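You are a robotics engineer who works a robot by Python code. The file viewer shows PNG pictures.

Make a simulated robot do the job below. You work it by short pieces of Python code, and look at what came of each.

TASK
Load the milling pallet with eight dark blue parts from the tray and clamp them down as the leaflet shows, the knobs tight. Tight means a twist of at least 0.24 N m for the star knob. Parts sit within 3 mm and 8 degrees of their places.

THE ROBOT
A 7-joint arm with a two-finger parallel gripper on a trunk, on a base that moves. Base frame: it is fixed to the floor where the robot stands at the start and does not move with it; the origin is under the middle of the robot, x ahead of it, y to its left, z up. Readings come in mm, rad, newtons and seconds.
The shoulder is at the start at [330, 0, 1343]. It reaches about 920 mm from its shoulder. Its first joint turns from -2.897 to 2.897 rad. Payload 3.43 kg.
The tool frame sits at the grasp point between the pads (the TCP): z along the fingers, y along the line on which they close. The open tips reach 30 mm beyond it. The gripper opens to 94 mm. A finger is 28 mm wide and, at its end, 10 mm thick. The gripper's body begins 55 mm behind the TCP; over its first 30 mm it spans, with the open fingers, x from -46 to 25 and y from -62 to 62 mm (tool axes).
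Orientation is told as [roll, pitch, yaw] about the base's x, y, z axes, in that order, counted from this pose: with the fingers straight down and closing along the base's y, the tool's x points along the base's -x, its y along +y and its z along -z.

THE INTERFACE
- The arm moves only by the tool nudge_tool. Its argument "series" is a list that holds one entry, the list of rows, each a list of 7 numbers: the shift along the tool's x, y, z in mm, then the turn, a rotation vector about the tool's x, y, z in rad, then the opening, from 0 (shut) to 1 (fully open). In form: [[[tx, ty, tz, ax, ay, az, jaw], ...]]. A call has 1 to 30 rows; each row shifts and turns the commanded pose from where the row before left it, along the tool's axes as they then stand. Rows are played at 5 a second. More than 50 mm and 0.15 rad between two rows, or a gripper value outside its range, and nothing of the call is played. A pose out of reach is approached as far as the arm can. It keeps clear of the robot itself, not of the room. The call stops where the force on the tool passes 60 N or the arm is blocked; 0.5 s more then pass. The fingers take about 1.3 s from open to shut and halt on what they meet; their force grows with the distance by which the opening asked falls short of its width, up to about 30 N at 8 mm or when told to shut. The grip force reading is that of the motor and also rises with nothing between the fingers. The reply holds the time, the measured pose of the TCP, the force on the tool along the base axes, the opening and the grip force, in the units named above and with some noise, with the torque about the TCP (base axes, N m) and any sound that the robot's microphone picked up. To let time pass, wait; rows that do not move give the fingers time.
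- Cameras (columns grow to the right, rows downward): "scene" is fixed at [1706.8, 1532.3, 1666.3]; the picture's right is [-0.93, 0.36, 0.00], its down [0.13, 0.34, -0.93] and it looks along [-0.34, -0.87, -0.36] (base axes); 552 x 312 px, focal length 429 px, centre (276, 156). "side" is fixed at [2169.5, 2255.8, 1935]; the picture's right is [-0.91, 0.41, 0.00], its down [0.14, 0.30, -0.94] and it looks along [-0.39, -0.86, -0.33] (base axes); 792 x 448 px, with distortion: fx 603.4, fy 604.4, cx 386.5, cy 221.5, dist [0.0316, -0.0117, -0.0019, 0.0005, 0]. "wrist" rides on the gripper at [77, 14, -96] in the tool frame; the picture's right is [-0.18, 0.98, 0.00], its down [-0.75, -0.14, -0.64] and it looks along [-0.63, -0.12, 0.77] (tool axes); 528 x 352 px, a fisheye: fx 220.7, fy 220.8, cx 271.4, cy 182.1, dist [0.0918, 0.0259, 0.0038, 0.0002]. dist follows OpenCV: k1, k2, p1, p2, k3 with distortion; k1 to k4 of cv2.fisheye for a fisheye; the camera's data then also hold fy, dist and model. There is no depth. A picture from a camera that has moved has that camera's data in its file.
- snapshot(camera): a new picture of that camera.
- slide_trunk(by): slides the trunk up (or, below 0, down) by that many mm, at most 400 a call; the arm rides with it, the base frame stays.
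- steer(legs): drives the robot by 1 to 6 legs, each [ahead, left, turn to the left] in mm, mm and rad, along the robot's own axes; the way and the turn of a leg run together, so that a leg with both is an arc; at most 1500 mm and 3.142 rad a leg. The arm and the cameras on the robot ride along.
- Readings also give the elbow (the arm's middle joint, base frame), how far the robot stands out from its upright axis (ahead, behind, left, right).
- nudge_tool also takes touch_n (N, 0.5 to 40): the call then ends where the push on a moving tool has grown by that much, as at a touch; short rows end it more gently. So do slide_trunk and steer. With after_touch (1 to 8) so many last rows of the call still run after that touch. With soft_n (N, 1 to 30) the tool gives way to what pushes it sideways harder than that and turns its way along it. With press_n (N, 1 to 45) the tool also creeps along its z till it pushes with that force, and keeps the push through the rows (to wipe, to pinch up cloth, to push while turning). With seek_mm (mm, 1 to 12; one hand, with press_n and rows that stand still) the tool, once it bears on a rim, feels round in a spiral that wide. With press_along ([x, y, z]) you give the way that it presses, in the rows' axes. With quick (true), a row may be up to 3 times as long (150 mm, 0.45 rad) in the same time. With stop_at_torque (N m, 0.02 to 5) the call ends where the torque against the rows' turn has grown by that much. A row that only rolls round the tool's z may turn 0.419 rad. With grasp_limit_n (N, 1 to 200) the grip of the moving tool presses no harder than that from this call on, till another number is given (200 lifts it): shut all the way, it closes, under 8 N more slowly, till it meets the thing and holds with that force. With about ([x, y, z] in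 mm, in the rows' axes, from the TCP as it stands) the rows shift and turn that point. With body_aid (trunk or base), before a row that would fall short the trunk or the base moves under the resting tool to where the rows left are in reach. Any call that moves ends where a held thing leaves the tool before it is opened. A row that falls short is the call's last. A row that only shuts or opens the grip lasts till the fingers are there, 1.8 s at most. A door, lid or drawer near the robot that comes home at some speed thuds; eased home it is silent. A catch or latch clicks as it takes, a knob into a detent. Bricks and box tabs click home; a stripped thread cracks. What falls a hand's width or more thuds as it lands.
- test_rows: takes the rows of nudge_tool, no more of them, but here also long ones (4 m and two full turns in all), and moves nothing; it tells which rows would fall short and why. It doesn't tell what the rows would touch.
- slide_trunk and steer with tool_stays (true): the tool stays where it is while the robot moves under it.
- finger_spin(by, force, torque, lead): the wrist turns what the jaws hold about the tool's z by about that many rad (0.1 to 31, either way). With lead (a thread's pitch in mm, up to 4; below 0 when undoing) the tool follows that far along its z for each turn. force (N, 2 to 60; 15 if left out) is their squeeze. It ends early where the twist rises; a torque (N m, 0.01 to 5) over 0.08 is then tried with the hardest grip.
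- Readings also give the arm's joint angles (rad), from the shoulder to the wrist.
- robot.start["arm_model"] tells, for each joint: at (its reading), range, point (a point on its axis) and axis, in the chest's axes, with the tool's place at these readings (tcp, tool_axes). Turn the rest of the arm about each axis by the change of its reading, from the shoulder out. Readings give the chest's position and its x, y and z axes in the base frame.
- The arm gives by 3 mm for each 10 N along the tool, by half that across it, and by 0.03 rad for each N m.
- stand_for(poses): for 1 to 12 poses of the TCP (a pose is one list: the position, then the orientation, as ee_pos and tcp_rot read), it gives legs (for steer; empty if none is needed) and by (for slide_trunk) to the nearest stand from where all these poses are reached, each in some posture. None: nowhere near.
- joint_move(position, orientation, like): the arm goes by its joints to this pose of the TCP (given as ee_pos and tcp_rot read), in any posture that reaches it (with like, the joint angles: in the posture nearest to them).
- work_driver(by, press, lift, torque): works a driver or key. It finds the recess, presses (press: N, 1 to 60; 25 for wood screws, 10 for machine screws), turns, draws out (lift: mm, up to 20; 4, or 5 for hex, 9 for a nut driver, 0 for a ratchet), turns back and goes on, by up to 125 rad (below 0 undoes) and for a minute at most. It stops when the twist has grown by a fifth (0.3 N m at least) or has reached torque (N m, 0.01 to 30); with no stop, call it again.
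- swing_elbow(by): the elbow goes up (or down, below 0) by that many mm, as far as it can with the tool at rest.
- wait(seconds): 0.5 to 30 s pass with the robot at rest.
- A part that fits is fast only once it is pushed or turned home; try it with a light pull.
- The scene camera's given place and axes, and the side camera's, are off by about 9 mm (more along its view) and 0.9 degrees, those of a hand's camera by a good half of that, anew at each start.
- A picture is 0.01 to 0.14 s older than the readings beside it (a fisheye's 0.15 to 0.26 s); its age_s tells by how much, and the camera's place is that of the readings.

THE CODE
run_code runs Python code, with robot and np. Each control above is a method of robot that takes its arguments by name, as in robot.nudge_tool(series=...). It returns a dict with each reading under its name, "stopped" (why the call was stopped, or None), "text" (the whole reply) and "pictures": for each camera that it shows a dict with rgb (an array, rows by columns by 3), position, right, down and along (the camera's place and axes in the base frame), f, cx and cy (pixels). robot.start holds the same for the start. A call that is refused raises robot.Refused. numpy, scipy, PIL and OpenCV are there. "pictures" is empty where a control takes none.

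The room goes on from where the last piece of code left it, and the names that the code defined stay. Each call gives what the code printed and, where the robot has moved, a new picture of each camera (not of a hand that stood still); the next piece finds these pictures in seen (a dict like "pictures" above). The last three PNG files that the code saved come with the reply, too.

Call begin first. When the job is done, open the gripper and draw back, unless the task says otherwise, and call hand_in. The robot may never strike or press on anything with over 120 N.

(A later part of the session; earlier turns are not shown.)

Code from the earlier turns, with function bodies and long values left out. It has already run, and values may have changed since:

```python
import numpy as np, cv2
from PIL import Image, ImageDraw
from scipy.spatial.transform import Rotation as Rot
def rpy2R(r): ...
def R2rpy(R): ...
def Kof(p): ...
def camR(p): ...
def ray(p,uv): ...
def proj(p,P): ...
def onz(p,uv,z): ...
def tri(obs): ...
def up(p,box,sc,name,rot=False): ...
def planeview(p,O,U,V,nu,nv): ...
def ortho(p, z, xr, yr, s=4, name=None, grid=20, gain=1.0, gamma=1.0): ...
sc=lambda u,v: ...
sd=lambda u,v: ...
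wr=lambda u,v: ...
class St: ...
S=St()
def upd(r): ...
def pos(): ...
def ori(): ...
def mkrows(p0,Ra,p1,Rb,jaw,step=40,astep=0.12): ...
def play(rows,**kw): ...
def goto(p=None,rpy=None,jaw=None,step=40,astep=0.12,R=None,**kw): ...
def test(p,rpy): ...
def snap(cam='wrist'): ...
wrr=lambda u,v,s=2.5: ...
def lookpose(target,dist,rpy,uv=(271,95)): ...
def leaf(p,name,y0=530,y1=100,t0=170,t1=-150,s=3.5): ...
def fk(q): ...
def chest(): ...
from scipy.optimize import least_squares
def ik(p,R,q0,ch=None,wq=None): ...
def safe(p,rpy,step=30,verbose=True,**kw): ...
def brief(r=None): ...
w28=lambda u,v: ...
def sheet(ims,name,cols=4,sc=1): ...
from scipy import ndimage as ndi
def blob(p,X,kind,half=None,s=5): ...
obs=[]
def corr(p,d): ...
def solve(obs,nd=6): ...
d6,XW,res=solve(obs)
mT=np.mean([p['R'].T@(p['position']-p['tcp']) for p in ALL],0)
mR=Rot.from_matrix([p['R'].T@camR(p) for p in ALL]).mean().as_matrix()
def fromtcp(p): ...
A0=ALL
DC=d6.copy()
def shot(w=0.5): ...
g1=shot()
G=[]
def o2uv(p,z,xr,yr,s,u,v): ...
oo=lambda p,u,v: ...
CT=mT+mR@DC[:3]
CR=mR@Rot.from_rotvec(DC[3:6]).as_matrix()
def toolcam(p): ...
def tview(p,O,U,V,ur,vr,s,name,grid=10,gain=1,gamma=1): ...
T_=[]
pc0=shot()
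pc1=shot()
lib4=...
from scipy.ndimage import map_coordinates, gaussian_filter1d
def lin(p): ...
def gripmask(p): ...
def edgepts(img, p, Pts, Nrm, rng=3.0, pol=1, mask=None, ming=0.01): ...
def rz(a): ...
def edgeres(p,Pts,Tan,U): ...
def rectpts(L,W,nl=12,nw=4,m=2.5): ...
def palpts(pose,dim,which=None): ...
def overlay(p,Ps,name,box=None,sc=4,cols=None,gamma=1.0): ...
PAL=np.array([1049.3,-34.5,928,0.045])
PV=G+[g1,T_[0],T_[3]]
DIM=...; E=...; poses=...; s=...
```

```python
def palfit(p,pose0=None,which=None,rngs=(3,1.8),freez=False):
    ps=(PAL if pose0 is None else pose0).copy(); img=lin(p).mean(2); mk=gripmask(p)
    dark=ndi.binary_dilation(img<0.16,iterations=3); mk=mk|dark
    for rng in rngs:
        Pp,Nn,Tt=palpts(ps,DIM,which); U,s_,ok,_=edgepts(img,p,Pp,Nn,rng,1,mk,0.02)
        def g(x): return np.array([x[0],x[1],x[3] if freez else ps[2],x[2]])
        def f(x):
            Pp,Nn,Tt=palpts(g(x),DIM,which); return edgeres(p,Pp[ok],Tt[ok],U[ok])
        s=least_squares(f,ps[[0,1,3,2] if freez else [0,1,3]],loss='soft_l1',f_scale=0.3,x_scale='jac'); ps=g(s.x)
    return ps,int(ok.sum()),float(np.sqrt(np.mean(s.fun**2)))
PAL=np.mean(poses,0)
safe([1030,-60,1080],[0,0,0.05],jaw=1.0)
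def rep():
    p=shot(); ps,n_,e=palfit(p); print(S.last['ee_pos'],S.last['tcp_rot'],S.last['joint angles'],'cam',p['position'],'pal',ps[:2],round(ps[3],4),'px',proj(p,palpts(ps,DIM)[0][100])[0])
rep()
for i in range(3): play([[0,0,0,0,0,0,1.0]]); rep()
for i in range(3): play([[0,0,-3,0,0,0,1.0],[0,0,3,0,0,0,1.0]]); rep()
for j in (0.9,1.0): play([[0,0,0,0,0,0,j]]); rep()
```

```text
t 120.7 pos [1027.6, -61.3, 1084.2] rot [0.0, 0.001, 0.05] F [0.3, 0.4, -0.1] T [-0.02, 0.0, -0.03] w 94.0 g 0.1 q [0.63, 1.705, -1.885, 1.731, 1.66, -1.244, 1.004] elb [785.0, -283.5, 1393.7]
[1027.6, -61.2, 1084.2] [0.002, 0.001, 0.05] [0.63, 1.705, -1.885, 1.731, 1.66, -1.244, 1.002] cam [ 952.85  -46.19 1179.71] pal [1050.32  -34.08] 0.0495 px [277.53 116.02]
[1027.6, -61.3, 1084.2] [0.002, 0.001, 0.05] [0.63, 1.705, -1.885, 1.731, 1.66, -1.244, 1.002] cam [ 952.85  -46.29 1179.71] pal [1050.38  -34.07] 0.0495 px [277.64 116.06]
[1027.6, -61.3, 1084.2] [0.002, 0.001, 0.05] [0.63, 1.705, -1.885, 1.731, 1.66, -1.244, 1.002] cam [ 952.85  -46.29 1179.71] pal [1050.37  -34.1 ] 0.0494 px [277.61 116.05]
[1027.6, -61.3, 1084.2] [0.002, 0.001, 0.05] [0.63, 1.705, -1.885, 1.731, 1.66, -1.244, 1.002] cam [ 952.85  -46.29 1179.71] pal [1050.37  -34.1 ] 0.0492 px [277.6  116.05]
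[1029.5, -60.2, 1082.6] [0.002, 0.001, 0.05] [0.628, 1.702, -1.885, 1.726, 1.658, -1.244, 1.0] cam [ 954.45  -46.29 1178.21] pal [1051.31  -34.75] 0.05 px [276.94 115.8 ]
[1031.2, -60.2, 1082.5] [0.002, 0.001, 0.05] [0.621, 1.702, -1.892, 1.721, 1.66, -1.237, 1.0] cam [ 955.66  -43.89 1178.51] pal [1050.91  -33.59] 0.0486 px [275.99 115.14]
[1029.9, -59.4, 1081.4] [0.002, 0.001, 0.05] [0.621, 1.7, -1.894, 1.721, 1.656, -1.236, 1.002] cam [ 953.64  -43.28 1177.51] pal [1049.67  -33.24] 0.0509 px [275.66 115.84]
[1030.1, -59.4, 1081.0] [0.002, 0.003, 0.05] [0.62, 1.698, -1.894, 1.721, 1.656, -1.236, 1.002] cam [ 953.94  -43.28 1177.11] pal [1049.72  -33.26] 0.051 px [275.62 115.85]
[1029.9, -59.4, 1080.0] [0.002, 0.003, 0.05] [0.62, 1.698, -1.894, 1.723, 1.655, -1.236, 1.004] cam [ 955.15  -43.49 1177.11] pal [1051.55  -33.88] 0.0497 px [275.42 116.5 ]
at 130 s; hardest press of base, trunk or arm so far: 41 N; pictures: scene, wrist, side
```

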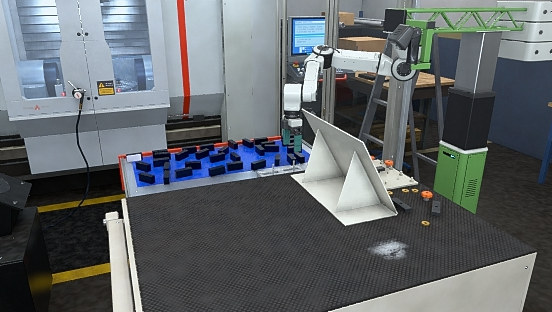

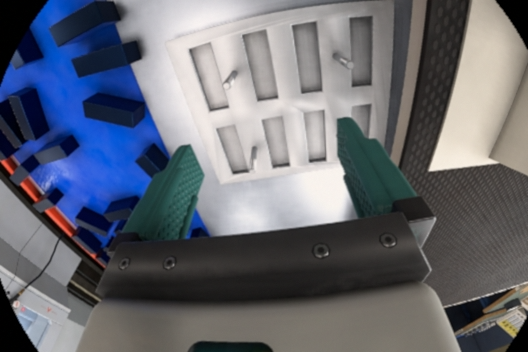

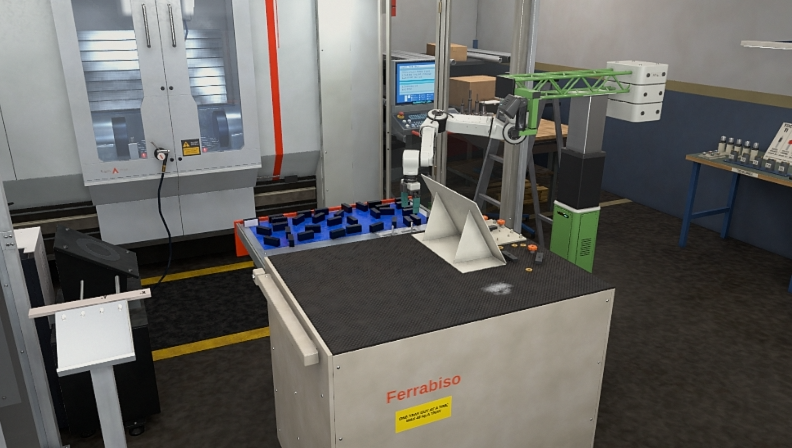

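```python
raw=[p for p in S.pics[8:]]
mT=np.mean([p['R'].T@(p['position']-p['tcp']) for p in raw],0); mR=Rot.from_matrix([p['R'].T@camR(p) for p in raw]).mean().as_matrix(); print(len(raw),mT)
def fuse(p):
    Rc=camR(p)@mR.T; R=Rot.from_matrix([Rc,p['R']]).mean().as_matrix()
    t=0.5*((p['position']-R@mT)+p['tcp']); return t,R
def setcam(p,t,R,ct=None,cr=None):
    ct=CT if ct is None else ct; cr=CR if cr is None else cr
    q=dict(p); q['T']=np.array(t,float); q['Rt']=R; q['position']=t+R@ct; q['right'],q['down'],q['along']=(R@cr).T; return q
def rawof(p):
    for r_ in S.pics:
        if r_['rgb'] is p['rgb']: return r_
# data
PVs=PV+[corr(S.pics[i],DC) for i in (-9,-5,-3)]
pdat=[]
for p in PVs:
    ps,_,_=palfit(p); Pp,Nn,Tt=palpts(ps,DIM); U,s_,ok,_=edgepts(lin(p).mean(2),p,Pp,Nn,1.8,1,gripmask(p),0.02); pdat.append((rawof(p),fuse(rawof(p)),U,ok))
wk=['wA','wB','wC','wD']
wdat=[(A0[j],fuse(A0[j]),[(wk.index(k),u) for jj,k,u in obs if jj==j and k[0]=='w']) for j in range(len(A0))]
tc=toolcam(pc0); fin=[proj(tc,[14,1.15,25])[0],proj(tc,[14,1.15,-44])[0],proj(tc,[14,1.15,0])[0]]
nv=len(pdat)+len(wdat)
def unpack(x): return CT+x[:3], CR@Rot.from_rotvec(x[3:6]).as_matrix()
def resv(x,j,nz):
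    ct,cr=unpack(x)
    if j<len(pdat):
        p,(t,R),U,ok=pdat[j]; q=setcam(p,t+nz[:3],Rot.from_rotvec(nz[3:]).as_matrix()@R,ct,cr); Pp,Nn,Tt=palpts(x[6:10],x[10:15]); r_=edgeres(q,Pp[ok],Tt[ok],U[ok])/0.7
    else:
        p,(t,R),ob=wdat[j-len(pdat)]; q=setcam(p,t+nz[:3],Rot.from_rotvec(nz[3:]).as_matrix()@R,ct,cr); W_=np.c_[x[15:23].reshape(4,2),np.ones(4)*x[23]]
        r_=np.concatenate([(proj(q,W_[i])[0]-u)/0.2 for i,u in ob])
    return np.r_[r_,nz[:3]/0.45,nz[3:]/0.0012]
def f(x):
    ct,cr=unpack(x); q=setcam(pc0,np.zeros(3),np.eye(3),ct,cr); d=ray(q,fin); Pf=ct+d*((14-ct[0])/d[:,0])[:,None]
    return np.concatenate([resv(x,j,x[24+6*j:30+6*j]) for j in range(nv)]+[Pf[:2,1]/0.25,[Pf[2,2]/1.0]])
x0=np.r_[np.zeros(6),PAL,DIM,np.concatenate([XW[k][:2] for k in wk]),1004,np.zeros(6*nv)]
lens=[len(resv(x0,j,np.zeros(6))) for j in range(nv)]; sp=np.zeros((sum(lens)+3,len(x0)),bool); sp[:,:24]=1; o=0
for j,l in enumerate(lens): sp[o:o+l,24+6*j:30+6*j]=1; o+=l
from scipy.optimize._numdiff import approx_derivative, group_columns
import scipy.sparse as sps
grp=group_columns(sps.csr_matrix(sp)); x=x0.copy()
for it in range(4):
    J=approx_derivative(f,x,sparsity=(sps.csr_matrix(sp),grp),abs_step=1e-5,method='2-point').toarray(); r_=f(x); x=x-np.linalg.solve(J.T@J,J.T@r_)
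sd_=np.sqrt(np.diag(np.linalg.inv(J.T@J))); print('rms',np.sqrt(np.mean(f(x)**2)),f(x)[-3:])
print('dcam',x[:3],x[3:6]*1000,'sd',sd_[:3],sd_[3:6]*1000); print('pal',x[6:9],x[9],sd_[6:9],'dim',x[10:15],'wz',x[23],sd_[23])
nz=x[24:].reshape(-1,6); print(nz.std(0)*[1,1,1,1e3,1e3,1e3])
```

```text
39 [ 76.83  14.26 -96.43]
rms 0.36854252687613387 [1.44 0.02 0.3 ]
dcam [-0.55 -1.69  0.87] [2.19 5.07 2.1 ] sd [0.27 0.19 0.63] [0.91 0.92 0.94]
pal [1051.04  -33.27  921.41] 0.05020076277236204 [0.3  0.23 0.78] dim [ 76.36  25.48  29.98 111.94 100.06] wz 1004.0966059313203 0.6518715288847119
[0.34 0.34 0.24 0.5  0.42 0.39]
at 130 s; hardest press of base, trunk or arm so far: 41 N; pictures: none, as the robot has not moved
```

```python
CT,CR=unpack(x); PAL=x[6:10].copy(); DIM=x[10:15].copy(); print(CT)
def cal(p):
    p=rawof(p); return setcam(p,*fuse(p))
def shot(w=0.5):
    upd(robot.wait(seconds=w)); p=snap(); return setcam(p,*fuse(p))
def boxedges(dim,n=(12,5,5),m=2.5):
    L,W,H=dim; h=np.array([L,W,H])/2; c=np.array([0,0,-H/2]); E=[]
    for ax in range(3):
        o=[i for i in range(3) if i!=ax]
        for s1 in (1,-1):
            for s2 in (1,-1):
                P=np.zeros((n[ax],3)); P[:,ax]=np.linspace(-h[ax]+m,h[ax]-m,n[ax]); P[:,o[0]]=s1*h[o[0]]; P[:,o[1]]=s2*h[o[1]]
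                E.append((P+c,np.eye(3)[ax],s1*np.eye(3)[o[0]],s2*np.eye(3)[o[1]]))
    return E
def boxsil(p,t,R,dim,sel=None,n=(12,5,5)):
    E=boxedges(dim,n); PP=[];NN=[];TT=[]; s_=[]
    for k,(P,T,n1,n2) in enumerate(E):
        P=P@R.T+t; v=p['position']-P.mean(0); v/=np.linalg.norm(v); a,b=v@(R@n1),v@(R@n2)
        if (sel is None and a*b<0) or (sel is not None and k in sel):
            s_.append(k); T=R@T; N=np.cross(T,v); N/=np.linalg.norm(N)
            if N@(R@(n1+n2))<0: N=-N
            PP.append(P); NN.append(np.tile(N,(len(P),1))); TT.append(np.tile(T,(len(P),1)))
    return np.vstack(PP),np.vstack(NN),np.vstack(TT),s_
def partfit(pics,init,dim,ztop,free=False,rngs=(5,3,1.8)):
    x=np.r_[init,dim,ztop].astype(float)
    for rng in rngs:
        D=[]
        for p in pics:
            Pp,Nn,Tt,sel=boxsil(p,np.r_[x[:2],x[6]],rz(x[2]),x[3:6]); U,s_,ok,_=edgepts(lin(p).max(2),p,Pp,Nn,rng,1,gripmask(p),0.06)
            if ok.sum()>12: D.append((p,sel,U,ok))
        def f(y):
            y=y if free else np.r_[y,x[3:]]; out=[]
            for p,sel,U,ok in D:
                Pp,Nn,Tt,_=boxsil(p,np.r_[y[:2],y[6]],rz(y[2]),y[3:6],sel); out.append(edgeres(p,Pp[ok],Tt[ok],U[ok]))
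            return np.concatenate(out)
        s=least_squares(f,x if free else x[:3],loss='soft_l1',f_scale=0.4,x_scale='jac'); x[:len(s.x)]=s.x
    return x,len(D),float(np.median(np.abs(s.fun)))
TV=[cal(p) for p in T_+G]
parts={'A':(830,-252,1.06),'B':(905,-253,-1.52),'C':(950,-242,1.5),'D':(1015,-264,1.13),'E':(1120,-236,0.3),'F':(880,-369,0),'G':(860,-415,0),'H':(861,-489,0),'I':(1051,-422,-1.54),'J':(980,-428,-0.35)}
PF={}
for k,v in parts.items():
    PF[k]=partfit(TV,v,(74,23,33),935,True); print(k,PF[k])
overlay(TV[1],[boxsil(TV[1],np.r_[v[0][:2],v[0][6]],rz(v[0][2]),v[0][3:6])[0] for v in PF.values()],'a.png',(60,0,400,240),4.5,gamma=0.6)
```

```text
[ 74.02  18.26 -94.63]
A (array([ 830.16, -252.21,    1.08,   74.4 ,   23.15,   33.91,  935.29]), 4, 0.350434882817838)
B (array([ 905.48, -253.19,   -1.52,   74.59,   22.83,   33.19,  934.97]), 6, 0.35454820209583005)
C (array([ 951.51, -242.66,    1.5 ,   74.38,   22.97,   33.28,  935.14]), 8, 0.24424824325001765)
D (array([1014.97, -264.55,    1.13,   74.03,   22.62,   33.81,  934.9 ]), 8, 0.27911869999630323)
E (array([1120.21, -237.49,    0.35,   73.55,   22.73,   34.05,  935.31]), 7, 0.1734567696225945)
F (array([ 880.69, -368.66,    0.01,   73.06,   22.82,   33.67,  935.28]), 7, 0.3226418552054172)
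G (array([ 860.12, -414.95,    0.01,   73.67,   22.6 ,   33.89,  935.29]), 5, 0.28630624422730483)
H (array([ 861.37, -487.88,    0.05,   73.26,   23.34,   33.26,  935.45]), 5, 0.2456426222460677)
I (array([1049.91, -421.49,   -1.53,   73.78,   22.97,   33.28,  935.1 ]), 8, 0.22463811043855675)
J (array([ 980.83, -427.84,   -0.36,   73.77,   22.95,   33.53,  935.24]), 7, 0.2348335470672794)
at 130 s; hardest press of base, trunk or arm so far: 41 N; pictures: a.png
```

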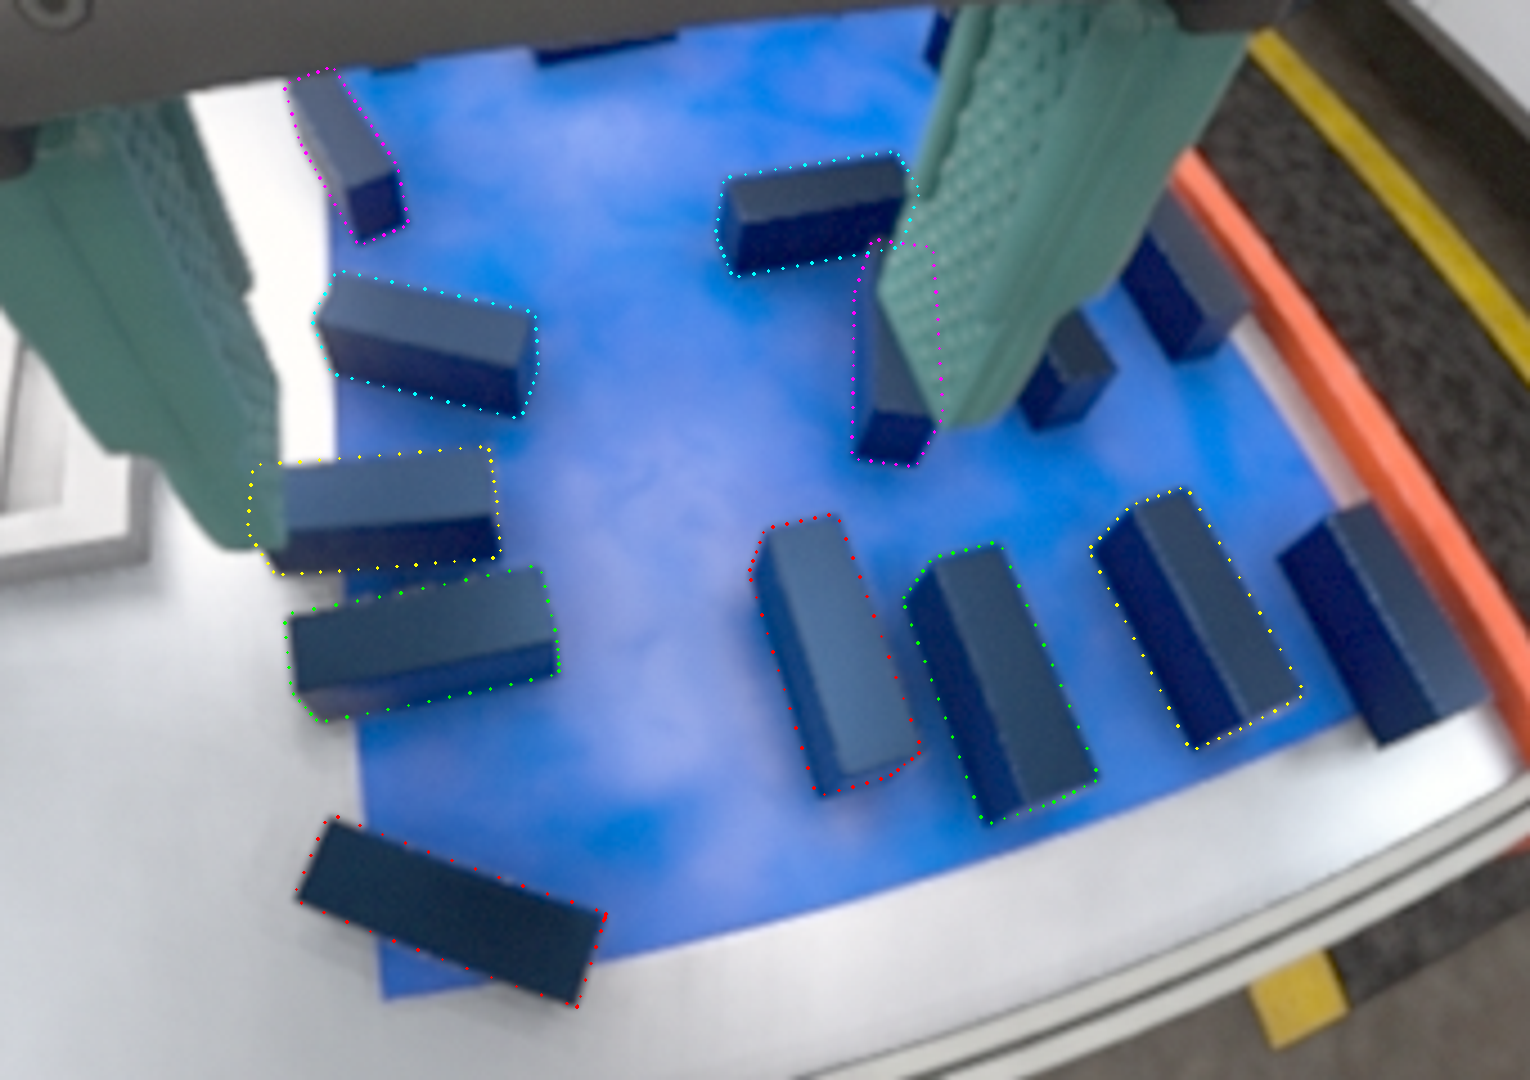

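```python
PD=np.array([74,23,33.6]); ZT=935.2; OFF=22.0
def rel(d=(0,0,0),rv=(0,0,0),jaw=None,step=25,astep=0.1,Rnow=None,**kw):
    R=ori() if Rnow is None else Rnow
    return play(mkrows(np.zeros(3),R,np.array(d,float),Rot.from_rotvec(rv).as_matrix()@R,S.jaw if jaw is None else jaw,step,astep),**kw)
def toward(p,t,R,**kw):
    # from the fused pose of picture p to (t,R)
    return rel(np.array(t)-p['T'],Rot.from_matrix(R@p['Rt'].T).as_rotvec(),Rnow=p['Rt'],**kw)
def jaw(v,**kw): return play([[0,0,0,0,0,0,v]],**kw)
def meanF(sec=0.6):
    r=upd(robot.wait(seconds=sec)); return np.array(r['mean force'])
def hoverpart(k,flip=False,op=0.40):
    x=PF[k][0]; yaw=x[2]+(np.pi if flip else 0); u=np.array([np.cos(yaw),np.sin(yaw),0])
    g=np.r_[x[:2],0]+OFF*u
    if pos()[2]<1030: rel((0,0,1045-pos()[2]))
    safe(g+[0,0,1045],[0,0,yaw],jaw=op,step=40,astep=0.14,verbose=False)
    safe(g+[0,0,990],[0,0,yaw],verbose=False)
    p=shot(); y,_,e=partfit([p],x[:3],PD,ZT); print(k,'fit',y[:3],'was',x[:3],e)
    yaw=y[2]+(np.pi if flip else 0); u=np.array([np.cos(yaw),np.sin(yaw),0]); g=np.r_[y[:2],0]+OFF*u
    return p,y,g,yaw
p,y,g,yaw=hoverpart('E'); brief(); print(g,yaw,p['T'],R2rpy(p['Rt']))
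overlay(p,[boxsil(p,np.r_[y[:2],ZT],rz(y[2]),PD)[0]],'a.png',(130,0,400,240),4.5,gamma=0.6)
```

```text
E fit [1120.79 -236.9     0.36] was [1120.21 -237.49    0.35] 0.3116638856250249
t 133.1 pos [1141.7, -230.4, 988.2] rot [-0.006, -0.005, 0.354] F [-0.8, 0.2, 0.3] T [0.01, 0.03, 0.02] w 37.2 g 0.0 q [0.466, 1.417, -1.854, 0.773, 1.66, -1.258, -0.049] elb [808.4, -227.4, 1288.0]
   | mean force: [-0.25, -0.45, 0.36]
[1141.41 -229.21    0.  ] 0.3571442565590847 [1141.62 -230.21  988.51] [-0.01 -0.    0.35]
at 133 s; hardest press of base, trunk or arm so far: 41 N; pictures: scene, wrist, side, a.png
```

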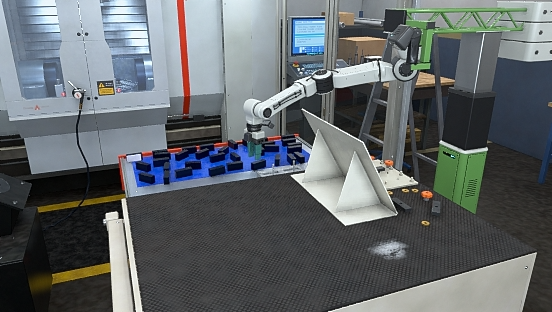

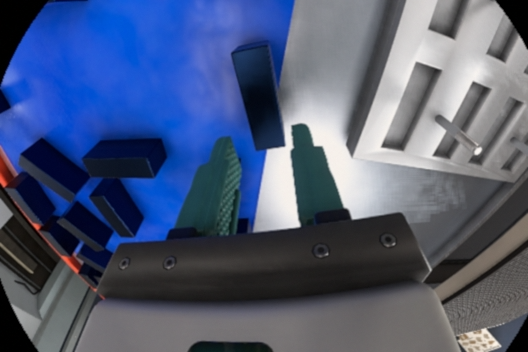

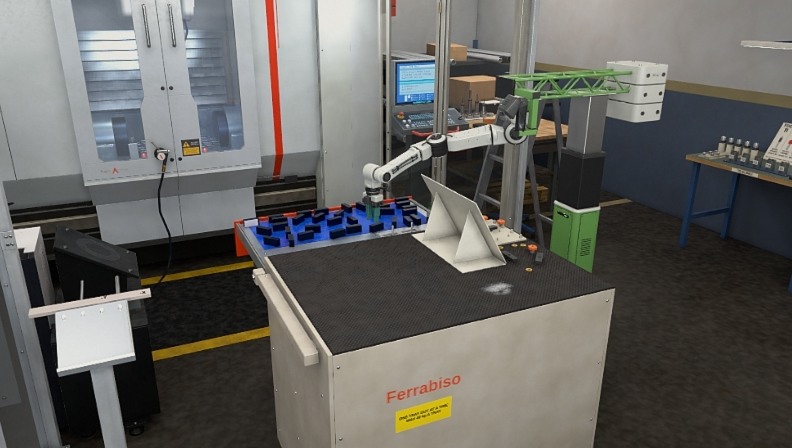

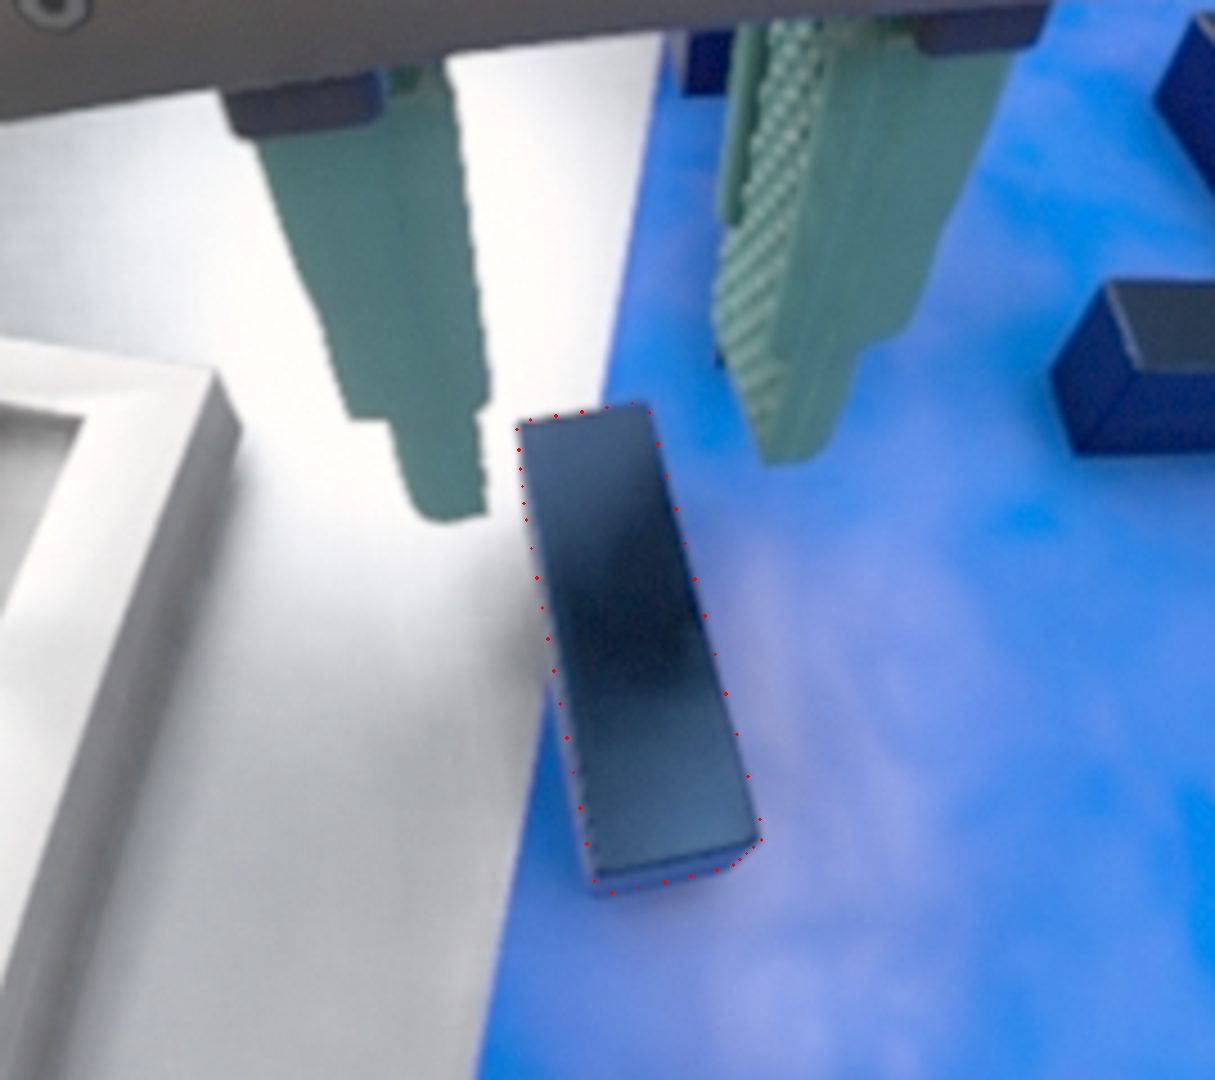

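```python
r=upd(robot.slide_trunk(by=-90,tool_stays=True)); brief(); print(r['chest position'])
def grasppart(x,flip=False):
    p=shot(); y,_,e=partfit([p],x[:3],PD,ZT); yaw=y[2]+(np.pi if flip else 0); u=np.array([np.cos(yaw),np.sin(yaw),0]); g=np.r_[y[:2],0]+OFF*u
    toward(p,g+[0,0,972],rpy2R([0,0,yaw]))
    p=shot(); r=toward(p,g+[0,0,ZT+30-19],rpy2R([0,0,yaw]),touch_n=5)
    if r['stopped']: brief(); raise RuntimeError('touch')
    p=shot(); print('before',p['T']-g,1000*(R2rpy(p['Rt'])-[0,0,yaw])); F0=np.array(S.last['mean force'])
    jaw(0.0); F=meanF(); print('closed w',S.last['width'],'g',S.last['grip_force'],'dF',F-F0)
    rel((0,0,25),step=10); F=meanF(); print('lifted w',S.last['width'],'dF',F-F0)
    return p
pg=grasppart(y); brief()
ph=shot(); overlay(ph,[],'a.png',(130,0,400,240),4.5,gamma=0.6)
```

```text
t 135.0 pos [1141.8, -230.5, 988.8] rot [-0.006, -0.005, 0.352] F [-0.5, -0.1, 0.0] T [0.03, -0.01, -0.02] w 37.2 g 0.1 q [0.541, 1.585, -1.862, 0.951, 1.749, -1.337, 0.026] elb [802.0, -255.8, 1262.9]
[469.6, -89.8, 1267.9]
before [ -0.3    1.24 947.49] [-0.01  1.14  4.59]
closed w 23.4 g 30.5 dF [ 0.76 -0.49  0.23]
lifted w 23.4 dF [ 0.49 -0.6  -1.72]
t 141.6 pos [1141.6, -229.7, 971.5] rot [-0.001, 0.001, 0.36] F [0.5, 0.7, -2.5] T [0.04, -0.02, 0.02] w 23.4 g 30.5 q [0.527, 1.543, -1.84, 0.922, 1.714, -1.34, 0.009] elb [804.9, -252.7, 1247.1]
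   | mean force: [-0.05, -0.31, -1.75]
at 142 s; hardest press of base, trunk or arm so far: 41 N; pictures: scene, wrist, side, a.png
```

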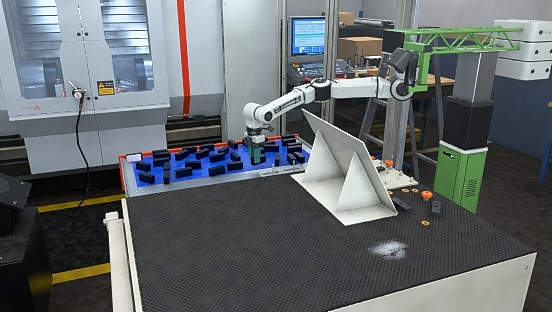

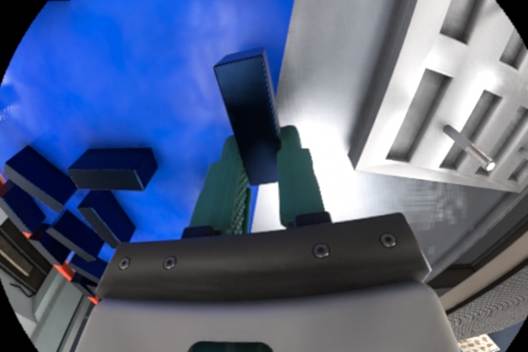

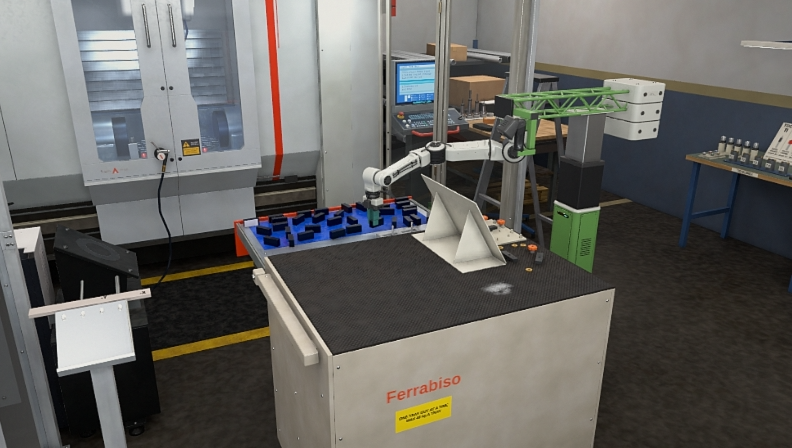

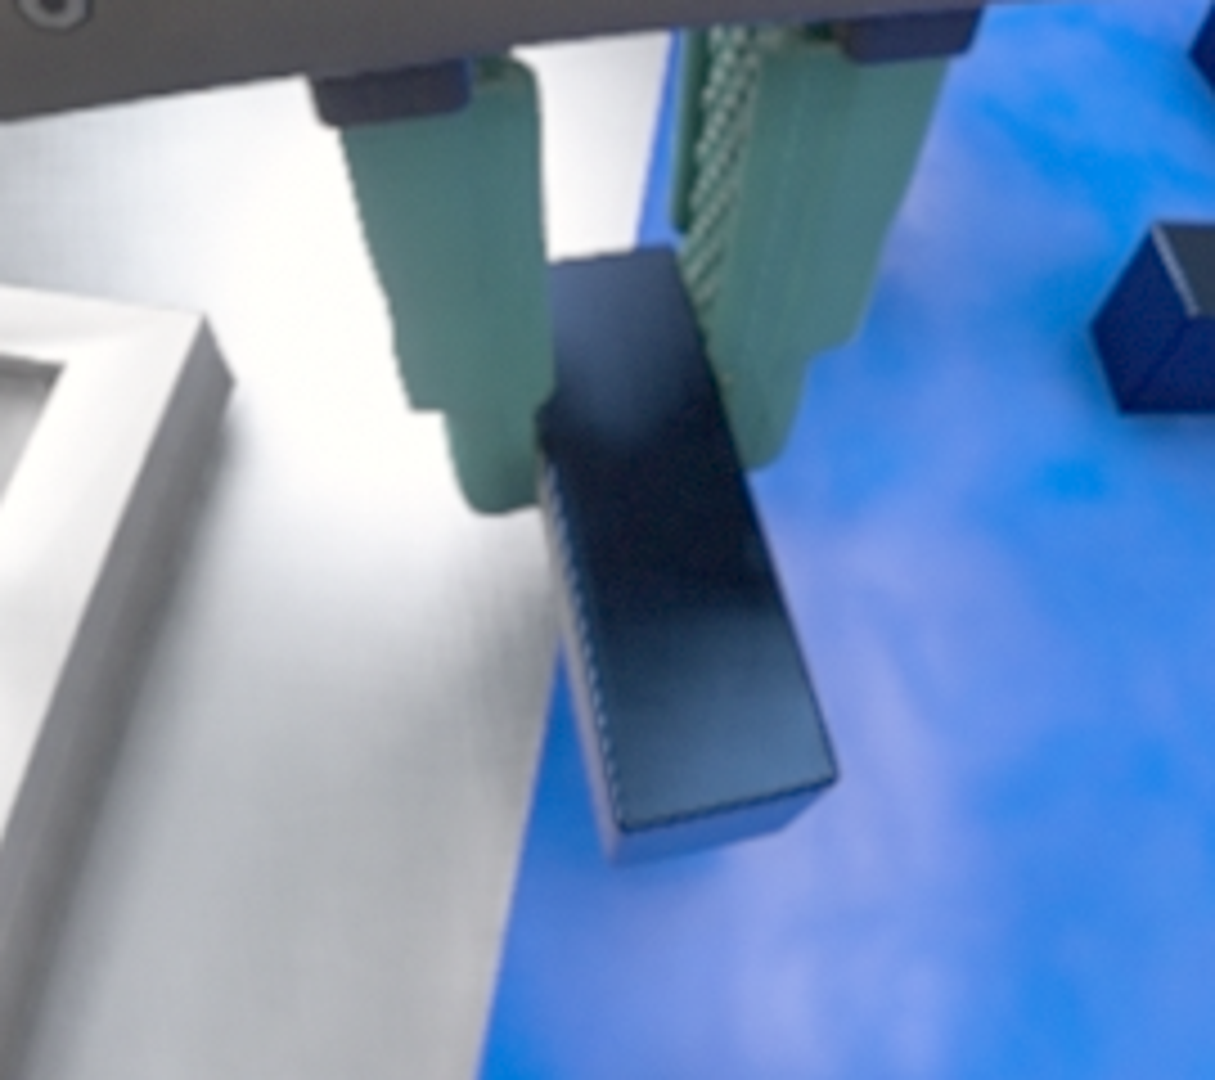

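```python
def pocket(i,j,pal=None):
    pal=PAL if pal is None else pal; L,W,a,b,c=DIM
    return pal[:3]+rz(pal[3])@np.array([(c/2,-c/2)[i],(b/2+a,b/2-a,-b/2+a,-b/2-a)[j],0])
def stud(i,j,pal=None):
    pal=PAL if pal is None else pal; L,W,a,b,c=DIM
    return pal[:3]+rz(pal[3])@np.array([(c/2,-c/2)[i],(b/2,-b/2)[j],0])
FL=np.diag([1.,-1,-1])
def inhand(p,x0,rngs=(3,1.5)):
    # part in the tool frame: x,y,z of the top centre, yaw, pitch
    q=toolcam(p); x=np.array(x0,float); img=lin(p).max(2); mk=gripmask(p)
    Rf=lambda x:Rot.from_rotvec([0,x[4],x[3]]).as_matrix()@FL
    for rng in rngs:
        Pp,Nn,Tt,sel=boxsil(q,x[:3],Rf(x),PD,n=(24,10,6)); U,s_,ok,_=edgepts(img,q,Pp,Nn,rng,1,mk,0.04)
        def f(y):
            Pp,Nn,Tt,_=boxsil(q,y[:3],Rf(y),PD,sel,n=(24,10,6)); return np.r_[edgeres(q,Pp[ok],Tt[ok],U[ok])/2,(y[2]-x0[2])/1.0,y[4]/0.02]
        s=least_squares(f,x,loss='soft_l1',f_scale=0.3,x_scale='jac'); x=s.x
    return x,int(ok.sum()),(q,Pp,U[ok])
rel((0,0,1045-pos()[2]))
tgt=pocket(0,3)+rz(PAL[3])@[OFF,0,0]
safe(np.r_[tgt[:2],1045],[0,0,PAL[3]])
safe(np.r_[tgt[:2],990],[0,0,PAL[3]],step=20)
p=shot(); H0=[OFF,0,pg['T'][2]-ZT,0,0]
h,n_,dbg=inhand(p,H0); print(H0,h[:3],h[3:]*1000,n_)
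ps,n2,e=palfit(p,freez=True); print(ps,ps[3],n2,e,PAL)
overlay(p,[dbg[2],palpts(ps,DIM)[0],proj(dbg[0],dbg[1])],'a.png',(130,0,480,240),4,gamma=0.7)
up(robot.snapshot(camera='scene')['pictures']['scene'],(240,40,450,200),6,'b.png')
```

```text
t 144.4 pos [1128.4, -112.3, 1049.2] rot [-0.005, -0.005, 0.051] F [-0.9, 0.8, -1.7] T [0.03, -0.05, 0.01] w 23.4 g 29.8 q [0.492, 1.669, -1.78, 1.206, 1.733, -1.412, 0.628] elb [811.4, -238.1, 1301.3]
t 145.4 pos [1125.9, -117.3, 991.1] rot [0.008, 0.0, 0.052] F [0.5, -0.8, -2.0] T [-0.04, -0.07, -0.02] w 23.4 g 29.7 q [0.497, 1.573, -1.803, 1.192, 1.665, -1.351, 0.62] elb [809.5, -240.8, 1261.7]
[22.0, 0, np.float64(12.290232289785763), 0, 0] [22.66 -0.48  9.77] [65.84 32.01] 53
[1050.14  -32.81  921.72    0.05] 0.05108694985228967 116 0.34792830176526074 [1051.04  -33.27  921.41    0.05]
at 146 s; hardest press of base, trunk or arm so far: 41 N; pictures: scene, wrist, side, a.png, b.png
```

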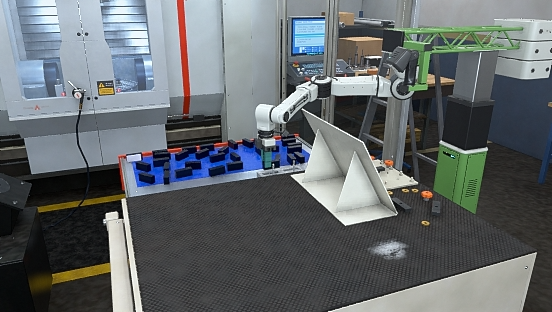

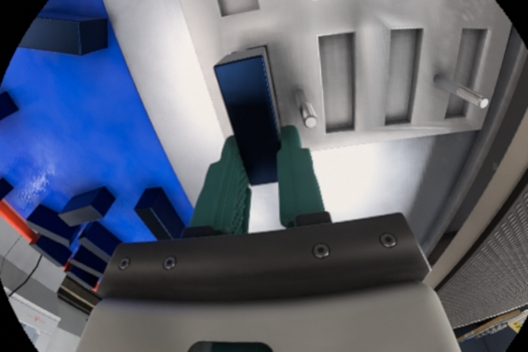

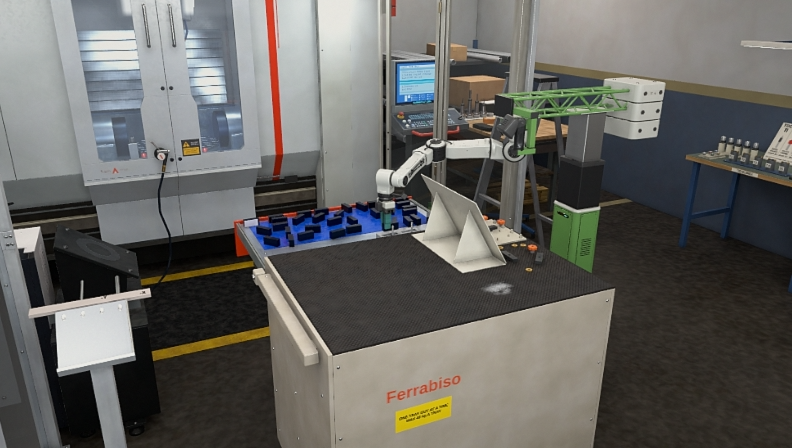

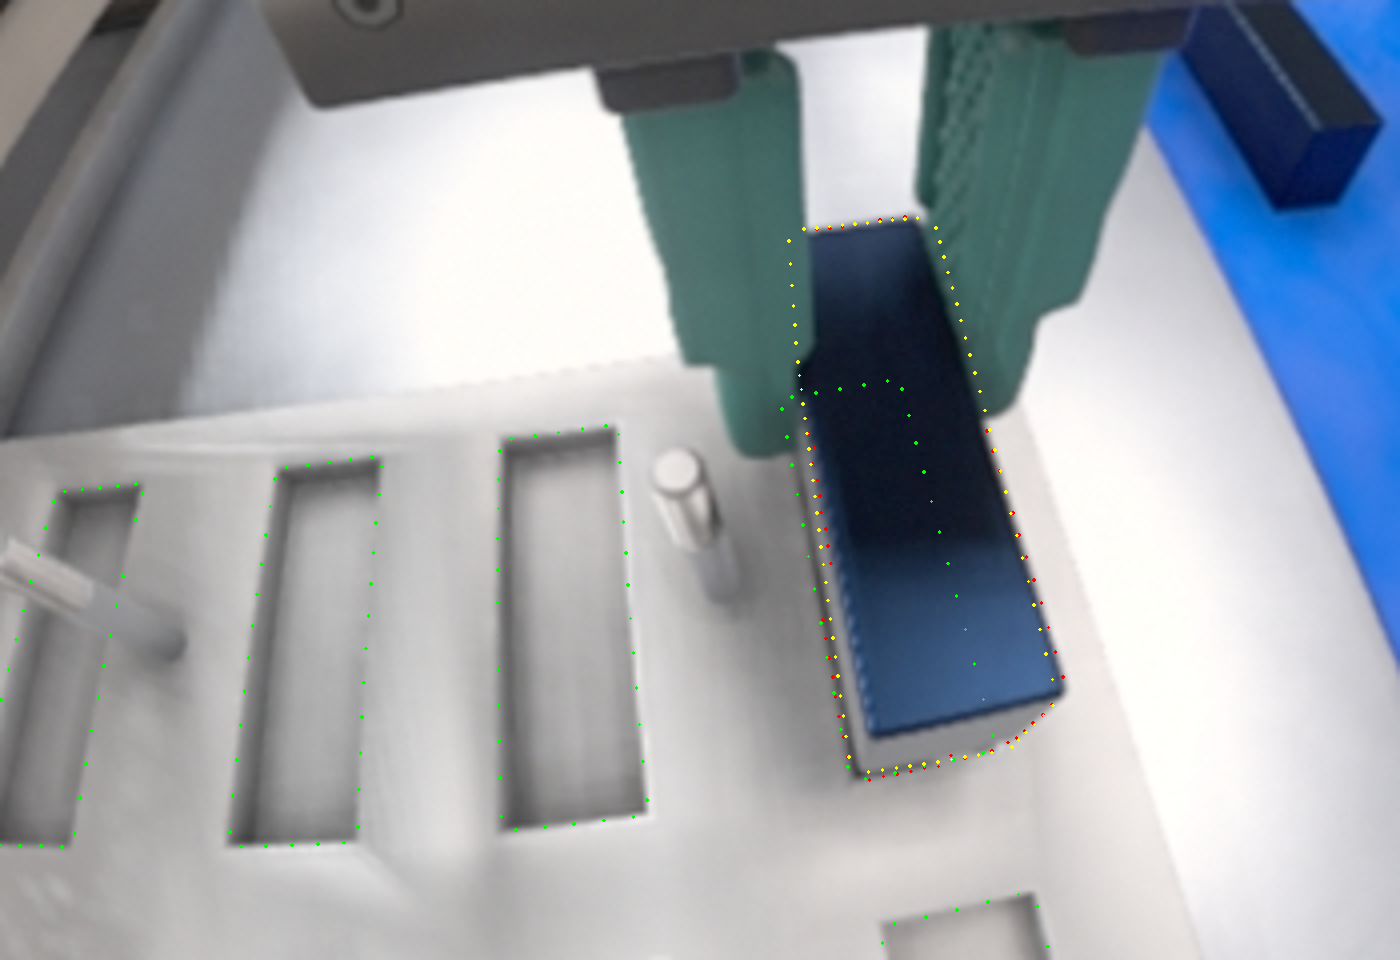

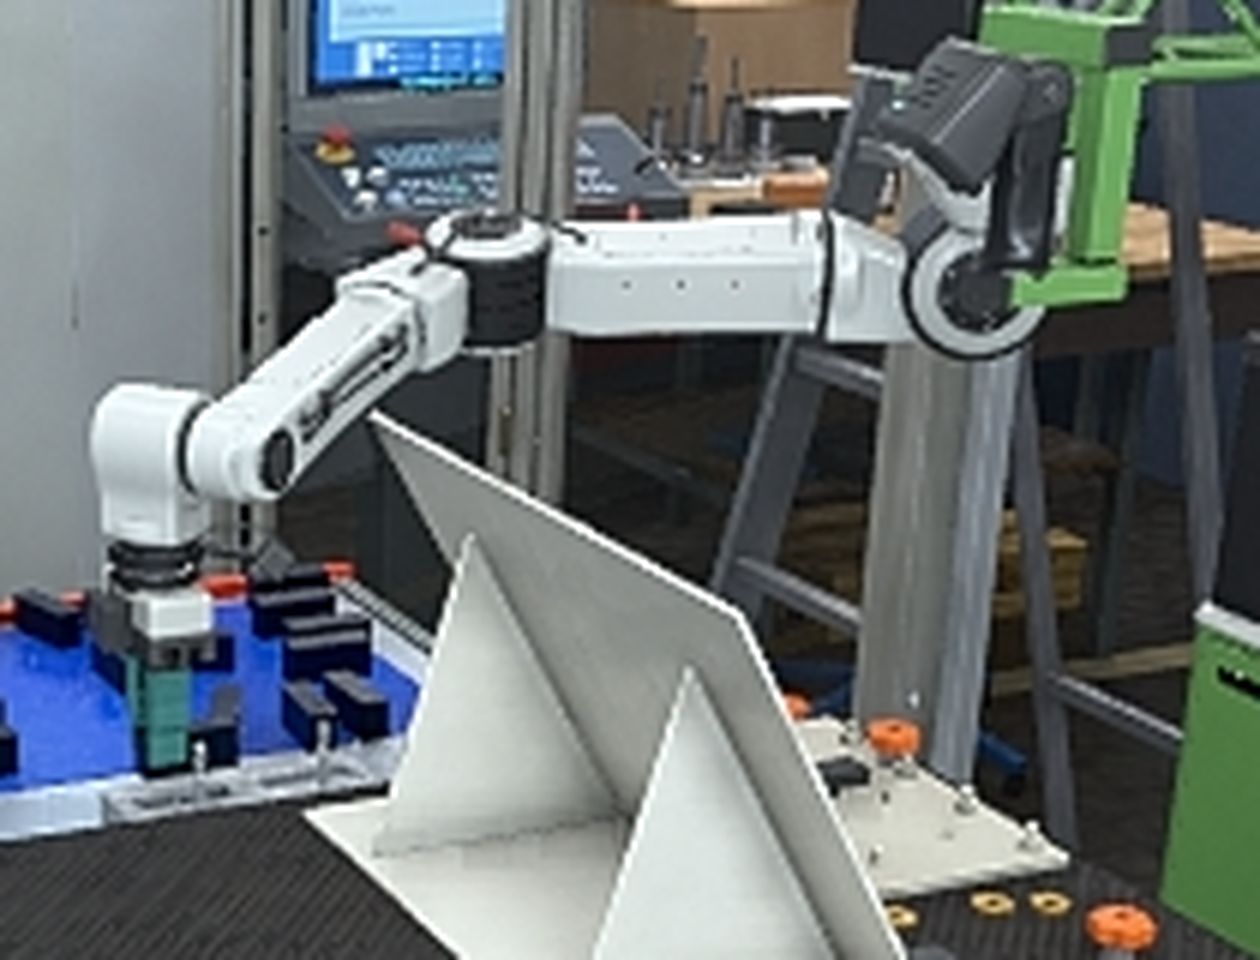

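```python
def inhand(p,x0,rngs=(3,1.5)):
    q=toolcam(p); x=np.array(x0,float); img=lin(p)[...,0]; mk=gripmask(p)
    Rf=lambda x:Rot.from_rotvec([0,x[4],x[3]]).as_matrix()
    P0,N0=rectpts(PD[0],PD[1],24,10)
    keep=~((N0[:,1]>0.5)&(P0[:,0]<0)); P0=P0[keep]; N0=N0[keep]
    def pts(y):
        R=Rf(y); N=N0@R.T; return P0@R.T+y[:3],N,np.cross(R[:,2],N)
    for rng in rngs:
        Pp,Nn,Tt=pts(x); U,s_,ok,_=edgepts(img,q,Pp,Nn,rng,1,mk,0.04)
        def f(y):
            Pp,Nn,Tt=pts(y); return np.r_[edgeres(q,Pp[ok],Tt[ok],U[ok])/1.5,(y[2]-x0[2])/1.0,y[4]/0.02,y[3]/0.005,y[1]/0.5]
        s=least_squares(f,x,loss='soft_l1',f_scale=0.5,x_scale='jac'); x=s.x
    return x,int(ok.sum()),(q,Pp,U[ok])
h,n_,dbg=inhand(p,H0); print(H0,h[:3],h[3:]*1000,n_)
overlay(p,[dbg[2],proj(dbg[0],dbg[1])],'a.png',(190,30,330,200),6,gamma=0.7)
def heldmask(p,h):
    q=toolcam(p); R=Rot.from_rotvec([0,h[4],h[3]]).as_matrix()@FL
    P=np.vstack([e[0] for e in boxedges(PD+[2,2,0],m=0)])@R.T+h[:3]
    m=np.zeros((352,528),np.uint8); cv2.fillConvexPoly(m,cv2.convexHull(proj(q,P).astype(np.int32)),1); return ndi.binary_dilation(m,iterations=3)
def boxmask(p,t,yaw,dim):
    P=np.vstack([e[0] for e in boxedges(np.array(dim)+[2,2,0],m=0)])@rz(yaw).T+t
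    m=np.zeros((352,528),np.uint8); cv2.fillConvexPoly(m,cv2.convexHull(proj(p,P).astype(np.int32)),1); return ndi.binary_dilation(m,iterations=2)
FILLED=[]
def palfit(p,pose0=None,which=None,rngs=(3,1.6),freez=False,extra=None):
    ps=(PAL if pose0 is None else pose0).copy(); img=lin(p).mean(2); mk=gripmask(p)
    mk=mk|ndi.binary_dilation(img<0.16,iterations=3)
    if extra is not None: mk=mk|extra
    for ij in FILLED: mk|=boxmask(p,pocket(*ij)+[0,0,26],PAL[3],[76,25,28])
    for rng in rngs:
        Pp,Nn,Tt=palpts(ps,DIM,which); U,s_,ok,_=edgepts(img,p,Pp,Nn,rng,1,mk,0.02)
        def g(x): return np.array([x[0],x[1],x[3] if freez else ps[2],x[2]])
        def f(x):
            Pp,Nn,Tt=palpts(g(x),DIM,which); return np.r_[edgeres(p,Pp[ok],Tt[ok],U[ok]),(g(x)-PAL)*[.3,.3,.6,300]]
        s=least_squares(f,ps[[0,1,3,2] if freez else [0,1,3]],loss='soft_l1',f_scale=0.3,x_scale='jac'); ps=g(s.x)
    return ps,int(ok.sum()),float(np.median(np.abs(s.fun)))
def parterr(p,h,ij):
    ps,n2,e=palfit(p,freez=True,extra=heldmask(p,h))
    R=p['Rt']@Rot.from_rotvec([0,h[4],h[3]]).as_matrix(); bot=p['T']+p['Rt']@h[:3]+R[:,2]*PD[2]
    err=pocket(*ij,ps)-bot; rv=Rot.from_matrix(rpy2R([0,0,ps[3]])@R.T).as_rotvec()
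    return err,rv,ps,n2,bot
def align(h,ij,gap=3.0,tol=0.45,nmax=6):
    for it in range(nmax):
        p=shot(); err,rv,ps,n2,bot=parterr(p,h,ij); print('  err',err,'rv',rv*1000,'n',n2,'pal',ps[:3]-PAL[:3])
        if max(abs(err[:2]))<tol and abs(err[2]+gap)<1.5 and abs(rv[2])<0.008 and max(abs(rv[:2]))<0.012: break
        if it==nmax-1: break
        if max(abs(rv))<0.005: rv=rv*0
        d=err+[0,0,gap]-np.cross(rv,bot-p['T'])
        rel(d,rv,Rnow=p['Rt'],step=10)
    return p,err
p,err=align(h,(0,3))
overlay(p,[],'b.png',(130,0,480,240),4,gamma=0.7)
```

```text
[22.0, 0, np.float64(12.290232289785763), 0, 0] [23.19  0.34 10.17] [0.57 4.4 ] 41
  err [  3.62  -0.08 -24.38] rv [-8.31 -6.6   1.03] n 100 pal [-0.46  0.22  0.29]
  err [-1.66  1.63 -3.19] rv [ 1.85 -0.13  1.18] n 96 pal [0.43 1.28 1.45]
  err [ 0.23  0.12 -3.23] rv [ 2.55 -0.82  1.09] n 96 pal [ 0.48 -0.29 -0.2 ]
at 150 s; hardest press of base, trunk or arm so far: 41 N; pictures: scene, wrist, side, a.png, b.png
```

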